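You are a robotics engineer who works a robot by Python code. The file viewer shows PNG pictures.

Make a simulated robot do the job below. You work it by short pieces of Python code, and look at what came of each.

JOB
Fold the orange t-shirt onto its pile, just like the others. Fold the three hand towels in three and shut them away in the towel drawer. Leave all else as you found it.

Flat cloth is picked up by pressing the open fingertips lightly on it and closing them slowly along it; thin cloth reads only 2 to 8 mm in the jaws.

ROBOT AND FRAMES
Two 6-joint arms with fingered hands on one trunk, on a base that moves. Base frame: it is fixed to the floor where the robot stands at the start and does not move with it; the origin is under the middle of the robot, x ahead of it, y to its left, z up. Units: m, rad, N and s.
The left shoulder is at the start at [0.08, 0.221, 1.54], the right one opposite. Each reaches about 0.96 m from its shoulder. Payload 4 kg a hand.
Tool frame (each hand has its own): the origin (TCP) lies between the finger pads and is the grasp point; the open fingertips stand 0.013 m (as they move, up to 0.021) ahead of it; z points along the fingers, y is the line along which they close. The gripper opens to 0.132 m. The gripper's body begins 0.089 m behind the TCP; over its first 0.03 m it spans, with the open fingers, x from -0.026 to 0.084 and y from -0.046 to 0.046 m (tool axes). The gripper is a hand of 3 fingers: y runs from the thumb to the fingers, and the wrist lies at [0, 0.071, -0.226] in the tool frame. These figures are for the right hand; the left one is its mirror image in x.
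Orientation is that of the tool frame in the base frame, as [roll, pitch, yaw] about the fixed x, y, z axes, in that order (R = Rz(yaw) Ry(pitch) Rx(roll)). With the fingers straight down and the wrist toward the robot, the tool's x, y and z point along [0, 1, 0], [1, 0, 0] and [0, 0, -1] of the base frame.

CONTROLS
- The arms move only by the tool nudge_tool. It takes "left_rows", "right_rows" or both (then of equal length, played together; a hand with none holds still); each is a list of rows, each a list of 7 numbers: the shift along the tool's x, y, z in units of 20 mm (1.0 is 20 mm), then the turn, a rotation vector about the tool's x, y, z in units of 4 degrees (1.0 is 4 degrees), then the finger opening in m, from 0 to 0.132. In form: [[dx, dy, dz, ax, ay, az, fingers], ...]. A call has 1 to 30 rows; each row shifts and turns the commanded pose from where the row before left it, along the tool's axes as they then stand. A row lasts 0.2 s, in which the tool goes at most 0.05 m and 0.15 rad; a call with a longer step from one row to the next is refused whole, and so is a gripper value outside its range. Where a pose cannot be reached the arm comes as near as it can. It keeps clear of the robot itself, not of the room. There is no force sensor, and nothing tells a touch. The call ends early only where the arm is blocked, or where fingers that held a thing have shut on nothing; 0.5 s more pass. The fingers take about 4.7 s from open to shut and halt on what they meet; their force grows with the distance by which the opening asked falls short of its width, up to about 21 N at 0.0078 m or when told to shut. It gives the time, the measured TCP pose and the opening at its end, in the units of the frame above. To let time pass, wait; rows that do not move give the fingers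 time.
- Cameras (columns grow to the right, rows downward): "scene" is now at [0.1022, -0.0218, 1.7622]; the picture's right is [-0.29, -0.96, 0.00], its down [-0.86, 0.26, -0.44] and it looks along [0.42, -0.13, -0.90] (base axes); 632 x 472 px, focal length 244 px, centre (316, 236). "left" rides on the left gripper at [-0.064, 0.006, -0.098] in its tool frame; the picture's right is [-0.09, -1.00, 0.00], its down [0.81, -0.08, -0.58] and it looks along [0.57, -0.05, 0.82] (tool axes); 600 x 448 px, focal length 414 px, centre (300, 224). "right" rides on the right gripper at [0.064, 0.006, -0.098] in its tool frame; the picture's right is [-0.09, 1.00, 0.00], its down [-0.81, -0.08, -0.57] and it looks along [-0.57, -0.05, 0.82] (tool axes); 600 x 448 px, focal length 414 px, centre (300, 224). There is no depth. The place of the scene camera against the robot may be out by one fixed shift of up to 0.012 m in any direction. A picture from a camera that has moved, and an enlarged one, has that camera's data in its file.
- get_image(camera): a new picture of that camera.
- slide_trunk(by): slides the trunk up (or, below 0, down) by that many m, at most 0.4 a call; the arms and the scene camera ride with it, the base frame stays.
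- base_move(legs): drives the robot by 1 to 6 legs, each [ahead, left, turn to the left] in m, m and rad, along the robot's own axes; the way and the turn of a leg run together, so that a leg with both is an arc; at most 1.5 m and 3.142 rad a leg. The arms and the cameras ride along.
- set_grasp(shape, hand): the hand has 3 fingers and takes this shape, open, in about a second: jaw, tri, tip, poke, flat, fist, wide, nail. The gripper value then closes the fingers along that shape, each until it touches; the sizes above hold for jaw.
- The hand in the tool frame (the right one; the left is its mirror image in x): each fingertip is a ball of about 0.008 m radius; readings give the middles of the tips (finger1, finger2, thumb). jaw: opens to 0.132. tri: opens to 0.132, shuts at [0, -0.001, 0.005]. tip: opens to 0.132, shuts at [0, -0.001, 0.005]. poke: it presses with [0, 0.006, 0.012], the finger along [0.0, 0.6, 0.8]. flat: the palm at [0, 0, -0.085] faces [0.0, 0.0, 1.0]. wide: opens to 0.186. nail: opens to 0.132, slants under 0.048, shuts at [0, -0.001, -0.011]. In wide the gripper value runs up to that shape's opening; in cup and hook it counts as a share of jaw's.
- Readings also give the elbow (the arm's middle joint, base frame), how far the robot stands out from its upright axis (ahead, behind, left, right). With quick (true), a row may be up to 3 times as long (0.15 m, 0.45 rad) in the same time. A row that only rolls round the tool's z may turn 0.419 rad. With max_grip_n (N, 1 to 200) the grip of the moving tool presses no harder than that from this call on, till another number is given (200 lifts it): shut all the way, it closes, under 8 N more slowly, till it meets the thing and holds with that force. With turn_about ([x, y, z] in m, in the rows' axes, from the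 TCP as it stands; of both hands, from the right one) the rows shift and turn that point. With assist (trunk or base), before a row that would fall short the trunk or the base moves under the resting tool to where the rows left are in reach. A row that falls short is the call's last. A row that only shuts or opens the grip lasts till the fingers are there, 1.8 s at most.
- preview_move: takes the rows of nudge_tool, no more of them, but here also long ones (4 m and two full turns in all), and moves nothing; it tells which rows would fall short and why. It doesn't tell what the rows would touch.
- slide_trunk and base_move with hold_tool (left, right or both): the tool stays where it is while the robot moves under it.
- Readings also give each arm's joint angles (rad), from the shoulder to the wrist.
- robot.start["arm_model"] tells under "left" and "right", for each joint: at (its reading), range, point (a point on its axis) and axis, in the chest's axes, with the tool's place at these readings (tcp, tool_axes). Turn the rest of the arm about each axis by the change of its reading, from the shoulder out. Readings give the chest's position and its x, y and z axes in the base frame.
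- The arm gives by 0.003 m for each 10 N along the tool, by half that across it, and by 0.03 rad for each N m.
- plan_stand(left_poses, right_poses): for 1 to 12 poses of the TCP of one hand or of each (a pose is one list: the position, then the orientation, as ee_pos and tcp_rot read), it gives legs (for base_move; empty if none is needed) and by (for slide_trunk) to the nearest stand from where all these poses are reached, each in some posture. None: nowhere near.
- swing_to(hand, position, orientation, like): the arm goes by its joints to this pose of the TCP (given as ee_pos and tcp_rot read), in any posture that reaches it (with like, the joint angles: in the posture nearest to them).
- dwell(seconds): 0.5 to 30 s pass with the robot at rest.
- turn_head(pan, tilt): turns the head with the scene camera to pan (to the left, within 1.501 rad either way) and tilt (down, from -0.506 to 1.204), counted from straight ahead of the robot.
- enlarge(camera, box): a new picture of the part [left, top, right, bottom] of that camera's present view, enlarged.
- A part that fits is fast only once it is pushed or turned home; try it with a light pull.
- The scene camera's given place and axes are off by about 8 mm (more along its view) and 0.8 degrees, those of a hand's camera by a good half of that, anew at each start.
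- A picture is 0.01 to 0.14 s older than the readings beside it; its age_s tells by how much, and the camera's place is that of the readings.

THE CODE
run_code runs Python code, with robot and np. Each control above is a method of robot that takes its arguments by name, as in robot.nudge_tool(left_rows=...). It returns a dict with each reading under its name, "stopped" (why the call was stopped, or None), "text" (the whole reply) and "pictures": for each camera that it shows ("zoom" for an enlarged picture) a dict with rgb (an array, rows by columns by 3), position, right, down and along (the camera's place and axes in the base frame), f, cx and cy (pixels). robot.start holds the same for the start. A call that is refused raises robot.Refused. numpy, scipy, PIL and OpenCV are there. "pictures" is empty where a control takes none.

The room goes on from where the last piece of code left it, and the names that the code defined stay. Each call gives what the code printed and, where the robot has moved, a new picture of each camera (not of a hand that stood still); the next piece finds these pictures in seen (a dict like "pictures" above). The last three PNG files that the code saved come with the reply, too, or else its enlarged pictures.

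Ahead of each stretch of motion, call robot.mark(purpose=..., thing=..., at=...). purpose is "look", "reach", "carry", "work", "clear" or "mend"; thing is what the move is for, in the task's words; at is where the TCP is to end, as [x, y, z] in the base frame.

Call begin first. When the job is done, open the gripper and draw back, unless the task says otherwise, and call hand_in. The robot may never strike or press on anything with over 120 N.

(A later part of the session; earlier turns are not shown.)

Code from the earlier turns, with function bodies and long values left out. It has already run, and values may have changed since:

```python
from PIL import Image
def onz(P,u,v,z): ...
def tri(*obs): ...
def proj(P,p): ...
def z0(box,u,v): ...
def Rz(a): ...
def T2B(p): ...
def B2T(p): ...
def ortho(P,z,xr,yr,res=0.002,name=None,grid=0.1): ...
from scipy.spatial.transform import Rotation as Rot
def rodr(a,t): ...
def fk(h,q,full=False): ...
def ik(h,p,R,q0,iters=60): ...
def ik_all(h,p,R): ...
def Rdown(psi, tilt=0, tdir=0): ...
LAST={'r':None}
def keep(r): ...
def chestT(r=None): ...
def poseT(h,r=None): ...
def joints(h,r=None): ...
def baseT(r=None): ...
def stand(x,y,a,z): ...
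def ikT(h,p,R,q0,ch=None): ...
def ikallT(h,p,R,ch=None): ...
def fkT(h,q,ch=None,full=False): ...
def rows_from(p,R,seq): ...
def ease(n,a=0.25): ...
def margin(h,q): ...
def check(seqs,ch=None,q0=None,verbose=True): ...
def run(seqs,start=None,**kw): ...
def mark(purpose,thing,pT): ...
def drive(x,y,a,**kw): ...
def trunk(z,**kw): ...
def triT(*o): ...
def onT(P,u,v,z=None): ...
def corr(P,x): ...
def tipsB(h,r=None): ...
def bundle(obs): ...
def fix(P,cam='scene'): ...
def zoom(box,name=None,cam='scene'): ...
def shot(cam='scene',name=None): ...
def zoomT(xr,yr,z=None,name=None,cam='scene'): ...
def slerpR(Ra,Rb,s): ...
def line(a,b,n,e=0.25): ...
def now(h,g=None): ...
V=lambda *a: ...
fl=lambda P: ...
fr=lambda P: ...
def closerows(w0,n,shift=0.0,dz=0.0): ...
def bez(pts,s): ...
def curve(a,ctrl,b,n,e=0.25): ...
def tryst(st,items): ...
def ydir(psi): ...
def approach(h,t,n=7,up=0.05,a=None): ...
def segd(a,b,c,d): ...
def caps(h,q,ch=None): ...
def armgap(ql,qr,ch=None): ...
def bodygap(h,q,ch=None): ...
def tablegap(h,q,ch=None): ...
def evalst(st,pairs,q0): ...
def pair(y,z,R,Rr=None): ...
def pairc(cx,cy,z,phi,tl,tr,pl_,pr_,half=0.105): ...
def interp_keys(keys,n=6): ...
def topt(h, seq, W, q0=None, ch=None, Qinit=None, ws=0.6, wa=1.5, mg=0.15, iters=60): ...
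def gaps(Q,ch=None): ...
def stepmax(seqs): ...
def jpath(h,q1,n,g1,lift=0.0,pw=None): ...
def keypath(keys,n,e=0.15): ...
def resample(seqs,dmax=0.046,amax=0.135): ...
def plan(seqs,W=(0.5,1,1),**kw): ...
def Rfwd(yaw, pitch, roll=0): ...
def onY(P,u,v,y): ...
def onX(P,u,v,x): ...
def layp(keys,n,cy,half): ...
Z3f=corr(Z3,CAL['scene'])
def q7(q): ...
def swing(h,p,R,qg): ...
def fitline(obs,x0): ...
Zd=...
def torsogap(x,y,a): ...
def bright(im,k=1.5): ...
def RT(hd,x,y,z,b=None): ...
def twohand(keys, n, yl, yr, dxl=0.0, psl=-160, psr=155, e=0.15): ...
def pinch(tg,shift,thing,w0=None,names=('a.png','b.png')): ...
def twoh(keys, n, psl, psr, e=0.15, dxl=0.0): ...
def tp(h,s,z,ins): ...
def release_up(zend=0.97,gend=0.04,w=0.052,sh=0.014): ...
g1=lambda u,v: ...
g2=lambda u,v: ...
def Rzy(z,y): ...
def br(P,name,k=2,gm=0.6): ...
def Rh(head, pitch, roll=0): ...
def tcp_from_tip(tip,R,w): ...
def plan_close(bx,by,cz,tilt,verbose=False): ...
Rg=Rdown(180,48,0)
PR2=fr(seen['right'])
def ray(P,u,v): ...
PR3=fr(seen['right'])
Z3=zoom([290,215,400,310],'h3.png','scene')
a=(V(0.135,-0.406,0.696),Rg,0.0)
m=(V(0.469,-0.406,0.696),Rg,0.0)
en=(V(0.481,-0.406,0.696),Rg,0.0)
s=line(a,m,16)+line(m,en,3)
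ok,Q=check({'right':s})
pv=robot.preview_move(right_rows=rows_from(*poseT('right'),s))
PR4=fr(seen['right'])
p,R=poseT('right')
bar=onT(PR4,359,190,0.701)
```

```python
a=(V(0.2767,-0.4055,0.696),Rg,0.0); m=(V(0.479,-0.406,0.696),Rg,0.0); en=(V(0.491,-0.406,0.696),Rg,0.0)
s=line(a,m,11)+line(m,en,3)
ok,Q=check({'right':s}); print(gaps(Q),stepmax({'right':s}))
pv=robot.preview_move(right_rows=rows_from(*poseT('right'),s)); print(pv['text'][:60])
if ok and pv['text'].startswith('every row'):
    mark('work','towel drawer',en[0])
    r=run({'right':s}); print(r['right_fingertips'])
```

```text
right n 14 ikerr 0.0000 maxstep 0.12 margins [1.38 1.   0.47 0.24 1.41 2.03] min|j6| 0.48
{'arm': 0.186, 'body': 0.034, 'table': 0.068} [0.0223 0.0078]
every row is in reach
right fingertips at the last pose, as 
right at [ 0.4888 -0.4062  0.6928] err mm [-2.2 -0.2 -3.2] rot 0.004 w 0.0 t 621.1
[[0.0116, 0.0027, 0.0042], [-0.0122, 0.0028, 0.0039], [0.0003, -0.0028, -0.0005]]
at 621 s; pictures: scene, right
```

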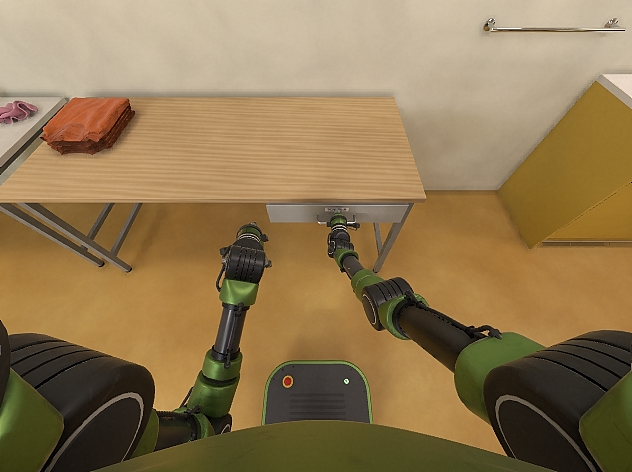

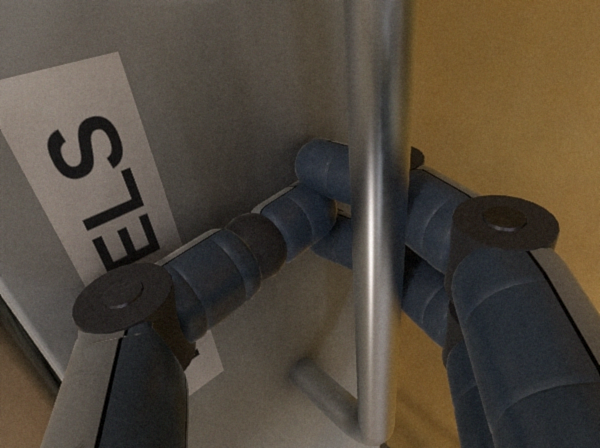

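```python
PR5=fr(seen['right'])
p,R=poseT('right'); bar=onT(PR5,379,190,0.701); print('bar now',bar,'offset',p[0]-bar[0])
print('leg end',onT(PR5,302,372,0.701))
Z5=zoom([255,185,435,240],'h5.png','scene')
Image.fromarray(shot('left')['rgb']).save('l5.png')
Z6=zoom([430,10,600,140],'z6.png','left')
```

```text
bar now [ 0.4591 -0.4275  0.701 ] offset 0.02966698530666456
leg end [ 0.4965 -0.3296  0.701 ]
at 621 s; pictures: h5.png, l5.png, z6.png
```

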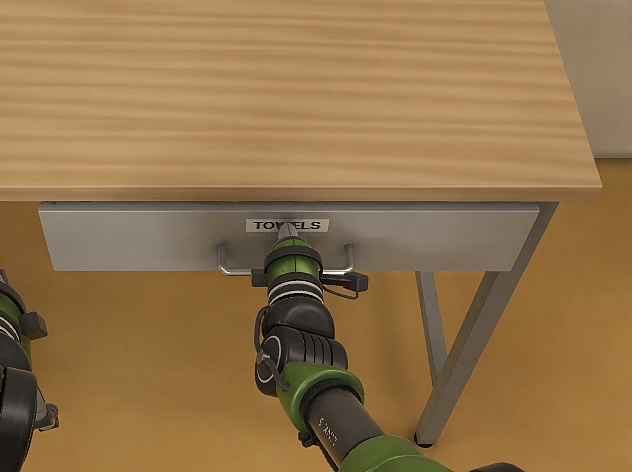

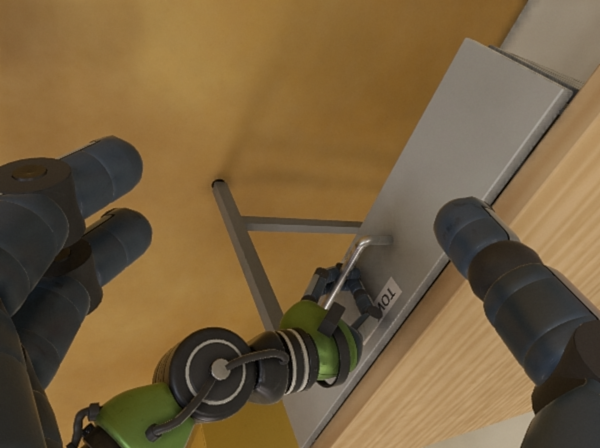

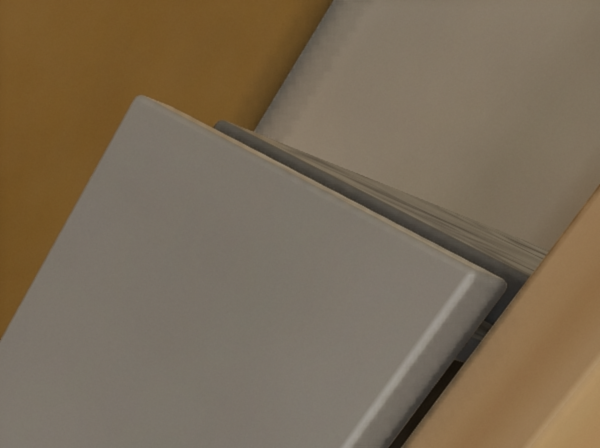

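```python
print('panel top front edge',onT(Z5,150,210,0.762),onT(Z5,450,210,0.762),'bottom',onT(Z5,150,271,0.64))
print('handle leg',onT(Z5,222,246,0.701),onT(Z5,350,246,0.701),'bar',onT(Z5,240,272,0.701),onT(Z5,335,272,0.701))
print('table edge',onT(Z5,300,187,0.80),onT(Z5,300,201,0.768))
hb=T2B(V(0.4697,-0.406,0.7017))
for k,v in list(globals().items()):
    if isinstance(v,dict) and 'rgb' in v and 'position' in v:
        q=(hb-v['position'])@v['along']; uv=proj(v,hb); H,W=v['rgb'].shape[:2]
        if q>0 and 0<uv[0]<W and 0<uv[1]<H: print(k,np.round(B2T(v['position']),2),'f',round(v['f']),'px/cm',round(v['f']/q/100,1),np.round(uv))
```

```text
panel top front edge [ 0.5031 -0.2409  0.762 ] [ 0.5021 -0.5983  0.762 ] bottom [ 0.5018 -0.2331  0.64  ]
handle leg [ 0.4958 -0.3271  0.701 ] [ 0.4954 -0.4866  0.701 ] bar [ 0.4558 -0.3488  0.701 ] [ 0.4555 -0.4648  0.701 ]
table edge [ 0.5052 -0.4166  0.8   ] [ 0.5114 -0.4196  0.768 ]
P0 [ 0.09 -0.05  1.76] f 244 px/cm 2.1 [341. 238.]
P1 [0.11 0.02 1.78] f 244 px/cm 2.5 [442. 347.]
Z3 [-0.16 -0.32  1.55] f 1215 px/cm 11.5 [274.  25.]
Z4 [-0.16 -0.32  1.55] f 1215 px/cm 11.5 [299. 174.]
P2 [0.31 0.16 1.77] f 244 px/cm 2.5 [455. 346.]
L2 [0.54 0.43 1.19] f 414 px/cm 5.2 [ 52. 375.]
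Z5 [-0.16 -0.32  1.55] f 858 px/cm 8.1 [286. 262.]
L3 [0.54 0.43 1.07] f 414 px/cm 5.9 [ 17. 437.]
P3 [0.32 0.16 1.65] f 244 px/cm 2.8 [471. 340.]
P [-0.01 -0.35  1.58] f 244 px/cm 2.4 [330. 254.]
Z [-0.01 -0.35  1.58] f 1405 px/cm 14.0 [288.  81.]
Lp [ 0.29 -0.22  0.9 ] f 414 px/cm 13.9 [472. 281.]
Rp [ 0.24 -0.61  0.89] f 414 px/cm 11.8 [208. 271.]
Zd [-0.14 -0.19  1.53] f 739 px/cm 7.2 [277. 144.]
Zs [-0.16 -0.32  1.55] f 1215 px/cm 11.5 [273.  25.]
Lq [0.24 0.09 1.06] f 414 px/cm 6.8 [265. 385.]
Rq [ 0.27 -0.34  0.76] f 414 px/cm 20.1 [296.  94.]
Z3f [0.1  0.02 1.78] f 641 px/cm 6.4 [220. 409.]
Zd2 [-0.02 -0.41  1.57] f 749 px/cm 7.5 [315. 127.]
PR [ 0.06 -0.53  0.94] f 414 px/cm 9.1 [232.  81.]
PR2 [ 0.06 -0.47  0.76] f 414 px/cm 12.4 [27. 66.]
PR3 [ 0.06 -0.47  0.76] f 414 px/cm 12.4 [23. 68.]
PR4 [ 0.2  -0.47  0.76] f 414 px/cm 17.1 [84. 96.]
PR5 [ 0.41 -0.47  0.76] f 414 px/cm 40.1 [343. 252.]
at 621 s; pictures: none, as the robot has not moved
```

```python
Image.fromarray(Zd['rgb']).save('zd.png')
print(Zd['rgb'].shape)
try:
    Image.fromarray(Z3f['rgb']).save('z3f.png')
except Exception as e: print(e)
Z7=zoom([385,190,430,224],'z7.png','scene')
```

```text
(472, 632, 3)
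at 621 s; pictures: zd.png, z3f.png, z7.png
```

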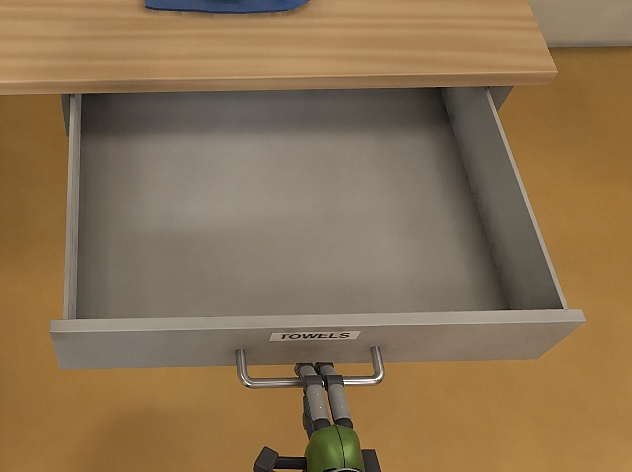

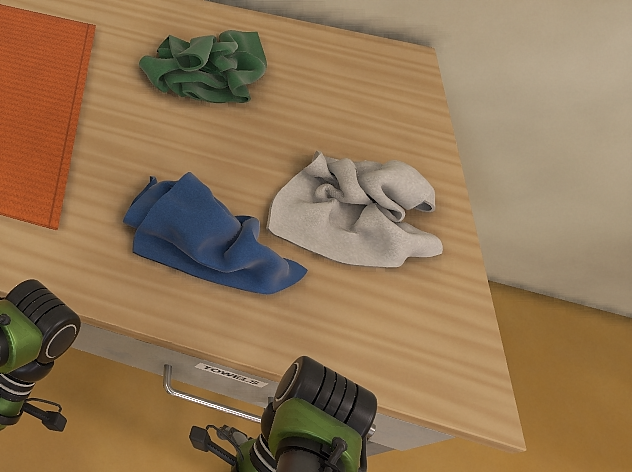

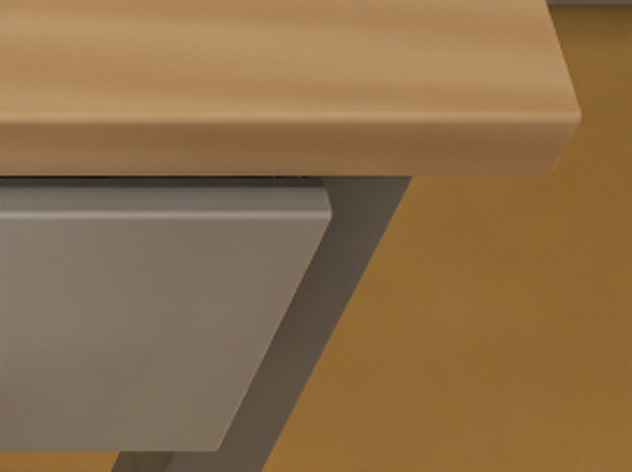

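```python
print('Zd bar',onT(Zd,270,383,0.701),'+0.33; table edge',onT(Zd,300,78,0.80))
print('Z3f bar',onT(Z3f,200,401,0.701),'leg',onT(Z3f,168,367,0.701),'edge',onT(Z3f,200,352,0.80),onT(Z3f,524,449,0.80))
print('now edge corner',onT(Z7,580,117,0.80),'panel corner',onT(Z7,330,216,0.762))
```

```text
Zd bar [ 0.1308 -0.354   0.701 ] +0.33; table edge [ 0.5035 -0.4244  0.8   ]
Z3f bar [ 0.4717 -0.3755  0.701 ] leg [ 0.5094 -0.3245  0.701 ] edge [ 0.5088 -0.3367  0.8   ] [ 0.5093 -0.7627  0.8   ]
now edge corner [ 0.5048 -0.7659  0.8   ] panel corner [ 0.4993 -0.7037  0.762 ]
at 621 s; pictures: none, as the robot has not moved
```

```python
dx=Rg.T@V(0.011/4,0,0)/0.02
rows=[[*map(float,dx),0,0,0,0.0] for i in range(4)]
pv=robot.preview_move(right_rows=rows); print(pv['text'][:60])
mark('work','towel drawer',V(0.501,-0.406,0.696))
r=keep(robot.nudge_tool(right_rows=rows)); print(r['stopped'],poseT('right')[0],r['right_fingertips'])
Z8=zoom([385,190,430,224],'z8.png','scene')
Z9=zoom([430,10,600,140],'z9.png','left')
Z10=zoom([255,185,435,240],'z10.png','scene')
```

```text
every row is in reach
right fingertips at the last pose, as 
None [ 0.4997 -0.4064  0.6928] [[0.0121, 0.0031, 0.006], [-0.0128, 0.0039, 0.0043], [0.0003, -0.0028, -0.0005]]
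at 623 s; pictures: scene, right, z8.png, z9.png, z10.png
```

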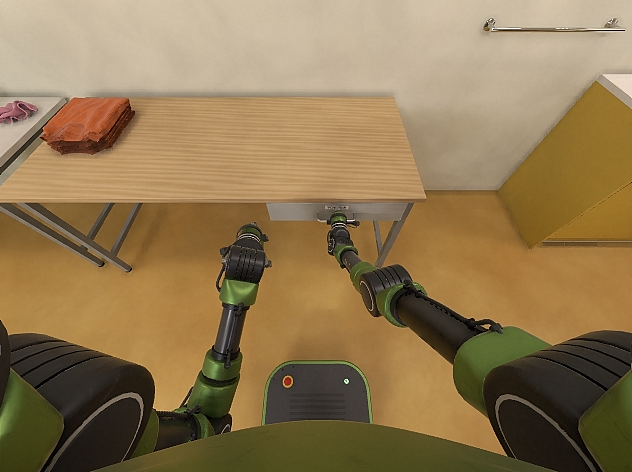

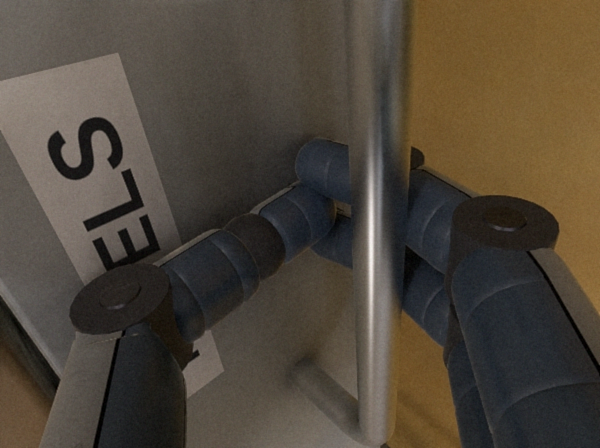

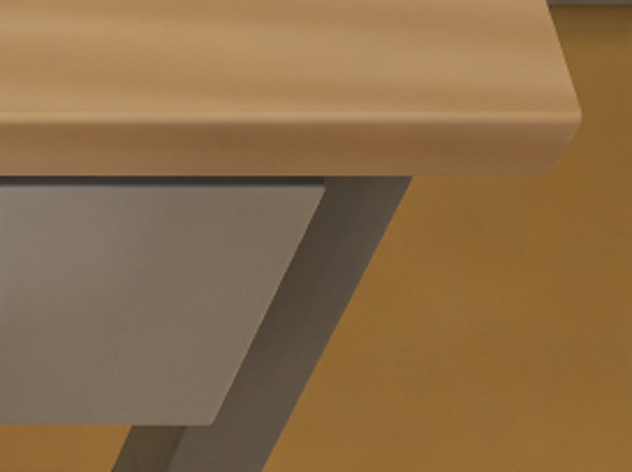

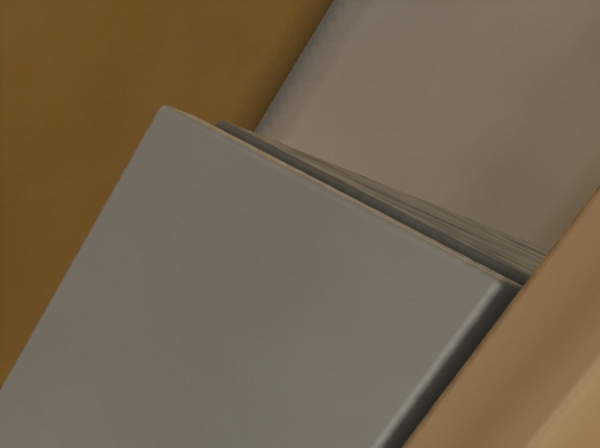

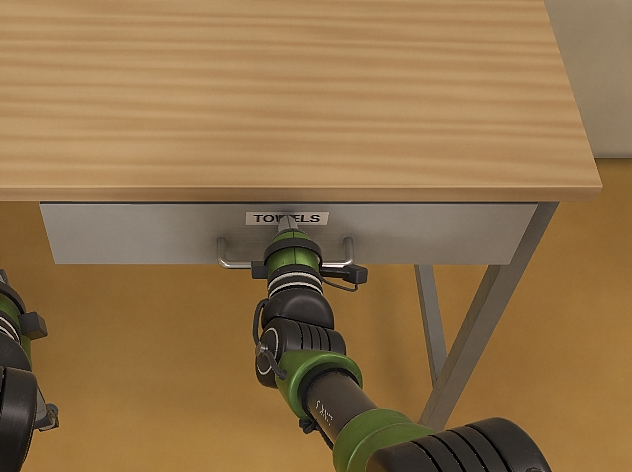

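```python
p0,R0=poseT('right')
a=(p0,R0,0.0); b=(p0+V(-0.0165,0,-0.007),R0,0.033)
s=[(a[0]+(b[0]-a[0])*t,R0,0.033*t) for t in np.arange(1,7)/6]
c=b[0]-0.075*Rg[:,2]
e=(V(0.29,-0.47,0.85),R0,0.095)
s2=curve(b,[c,c-0.04*Rg[:,2]],e,11)
s2=[(p,R,min(0.095,0.033+0.0056*(i+1))) for i,(p,R,g) in enumerate(s2)]
s=s+s2
for p,R,g in s:
    q=R.T@(V(0.470,p[1],0.701)-p); print(p,round(g,3),'bar in tool',np.round(q[1:],3),'thumb x',round((p+R@V(0,-0.009-g/2,0.004))[0]+0.008,4))
ok,Q=check({'right':s}); print(gaps(Q),stepmax({'right':s}))
pv=robot.preview_move(right_rows=rows_from(p0,R0,s)); print(pv['text'][:60])
```

```text
[ 0.4969 -0.4064  0.6916] 0.006 bar in tool [ 0.011 -0.026] thumb x 0.5157
[ 0.4942 -0.4064  0.6905] 0.011 bar in tool [ 0.008 -0.025] thumb x 0.5148
[ 0.4914 -0.4064  0.6893] 0.016 bar in tool [ 0.006 -0.024] thumb x 0.5139
[ 0.4887 -0.4064  0.6881] 0.022 bar in tool [ 0.003 -0.022] thumb x 0.513
[ 0.4859 -0.4064  0.687 ] 0.028 bar in tool [ 0.    -0.021] thumb x 0.5121
[ 0.4832 -0.4064  0.6858] 0.033 bar in tool [-0.002 -0.02 ] thumb x 0.5112
[ 0.476  -0.4064  0.6923] 0.039 bar in tool [-0.002 -0.01 ] thumb x 0.5059
[ 0.4609 -0.4066  0.7059] 0.044 bar in tool [-0.003  0.01 ] thumb x 0.4927
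[ 0.4391 -0.4079  0.7253] 0.05 bar in tool [-0.003  0.039] thumb x 0.4728
[ 0.4173 -0.4115  0.7443] 0.055 bar in tool [-0.003  0.068] thumb x 0.4529
[ 0.3956 -0.4176  0.7629] 0.061 bar in tool [-0.004  0.097] thumb x 0.4331
[ 0.3742 -0.4258  0.7809] 0.067 bar in tool [-0.005  0.125] thumb x 0.4135
[ 0.353  -0.4355  0.7985] 0.072 bar in tool [-0.006  0.152] thumb x 0.3942
[ 0.332  -0.4463  0.8158] 0.078 bar in tool [-0.007  0.179] thumb x 0.3751
[ 0.3112 -0.4577  0.8328] 0.083 bar in tool [-0.009  0.206] thumb x 0.3562
[ 0.2968 -0.466   0.8444] 0.089 bar in tool [-0.01   0.225] thumb x 0.3437
[ 0.29 -0.47  0.85] 0.095 bar in tool [-0.01   0.233] thumb x 0.3387
right n 17 ikerr 0.0000 maxstep 0.22 margins [1.54 0.85 0.32 0.19 1.35 0.93] min|j6| 0.30
{'arm': 0.172, 'body': 0.025, 'table': 0.062} [0.0292 0.    ]
every row is in reach
right fingertips at the last pose, as
at 623 s; pictures: scene
```

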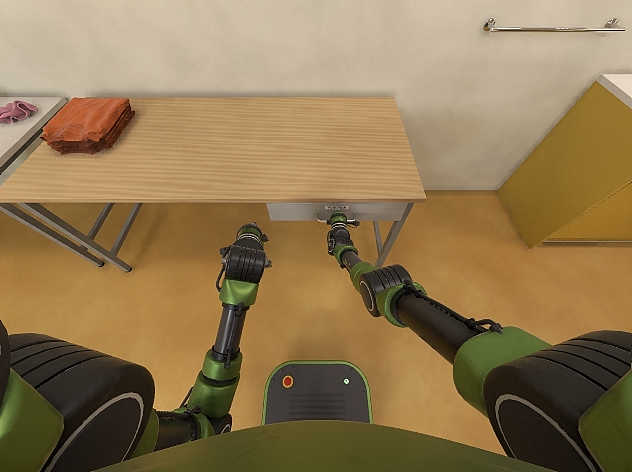

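```python
ts=[0.3,0.52,0.69,0.82,0.92,1.0]
s=[(a[0]+(b[0]-a[0])*t,R0,0.033*(i+1)/6) for i,t in enumerate(ts)]
e=(V(0.28,-0.46,0.82),R0,0.095)
s2=curve(b,[c,c-0.04*Rg[:,2]],e,11)
s2=[(p,R,min(0.095,0.033+0.0056*(i+1))) for i,(p,R,g) in enumerate(s2)]
s=s+s2
ok,Q=check({'right':s}); print(gaps(Q),stepmax({'right':s}))
pv=robot.preview_move(right_rows=rows_from(p0,R0,s)); print(pv['text'][:60])
if ok and pv['text'].startswith('every row'):
    mark('clear','towel drawer',e[0])
    r=run({'right':s})
    Z8=zoom([385,190,430,224],'z8.png','scene')
    Z9=zoom([430,10,600,140],'z9.png','left')
    Z10=zoom([255,185,435,240],'z10.png','scene')
```

```text
right n 17 ikerr 0.0000 maxstep 0.21 margins [1.53 0.84 0.35 0.2  1.36 1.27] min|j6| 0.32
{'arm': 0.172, 'body': 0.027, 'table': 0.064} [0.0279 0.    ]
every row is in reach
right fingertips at the last pose, as 
right at [ 0.2816 -0.4594  0.8232] err mm [1.6 0.6 3.2] rot 0.004 w 0.0948 t 626.4
at 626 s; pictures: scene, right, z8.png, z9.png, z10.png
```

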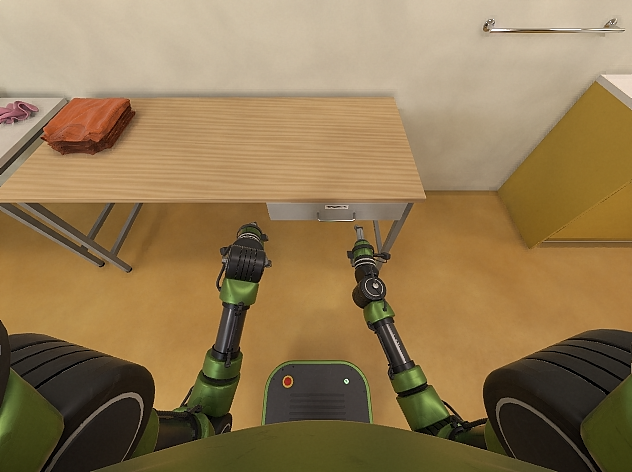

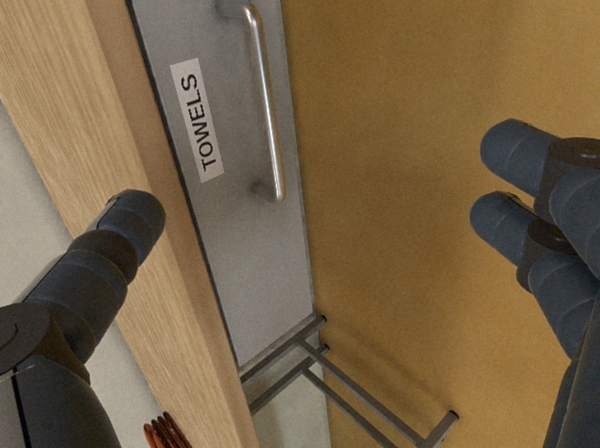

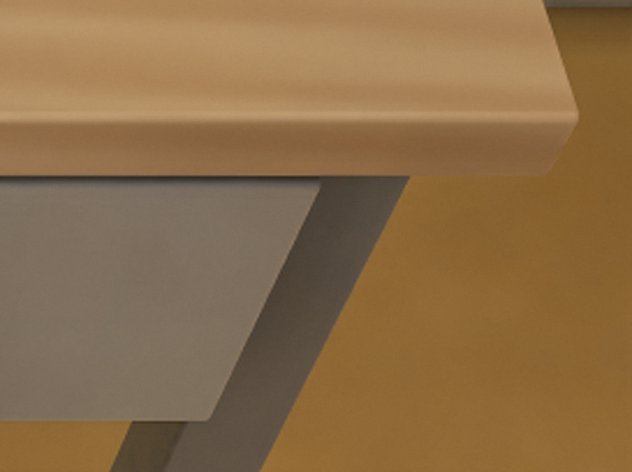

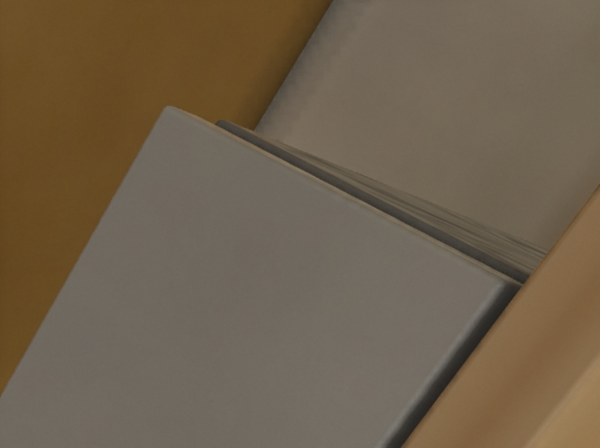

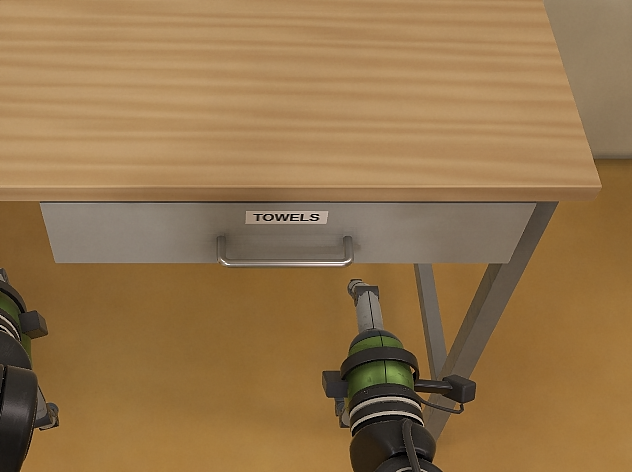

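```python
bar=onT(Z10,285,264,0.701); ed=onT(Z10,300,187,0.80); print('bar',bar,'edge',ed,'bar-edge',bar[0]-ed[0],'(start -0.037)')
PR6=fr(seen['right']); print('bar, hand camera',onT(PR6,268,110,0.701))
Zp=zoom([0,75,160,175],'pile.png','scene')
Image.fromarray(robot.start['pictures']['scene']['rgb']).save('start.png')
```

```text
bar [ 0.4676 -0.4046  0.701 ] edge [ 0.505 -0.417  0.8  ] bar-edge -0.03743441014519555 (start -0.037)
bar, hand camera [ 0.47   -0.4127  0.701 ]
at 626 s; pictures: pile.png, start.png
```

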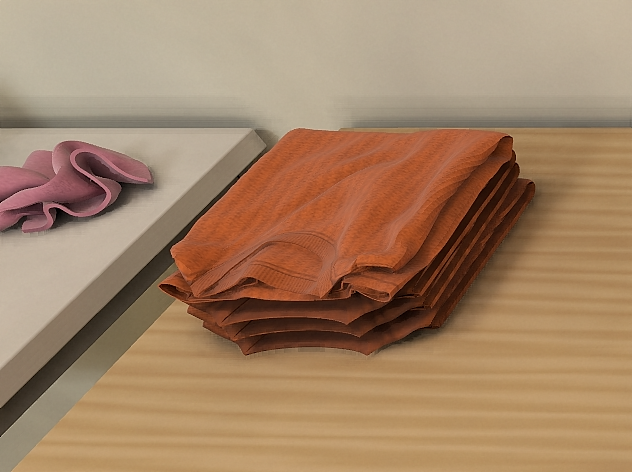

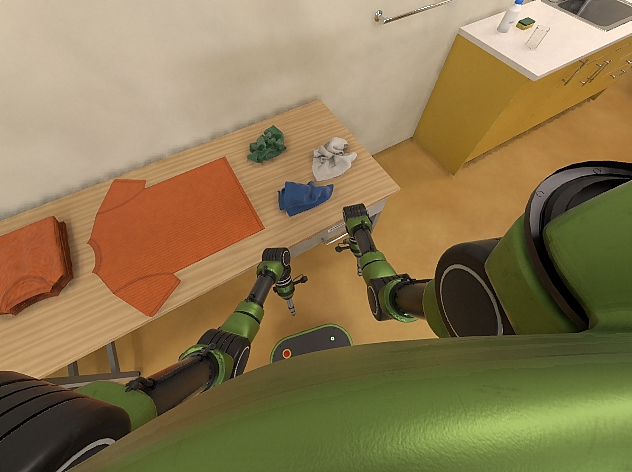

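Request:
hand_in()

```text
Handed in.
```

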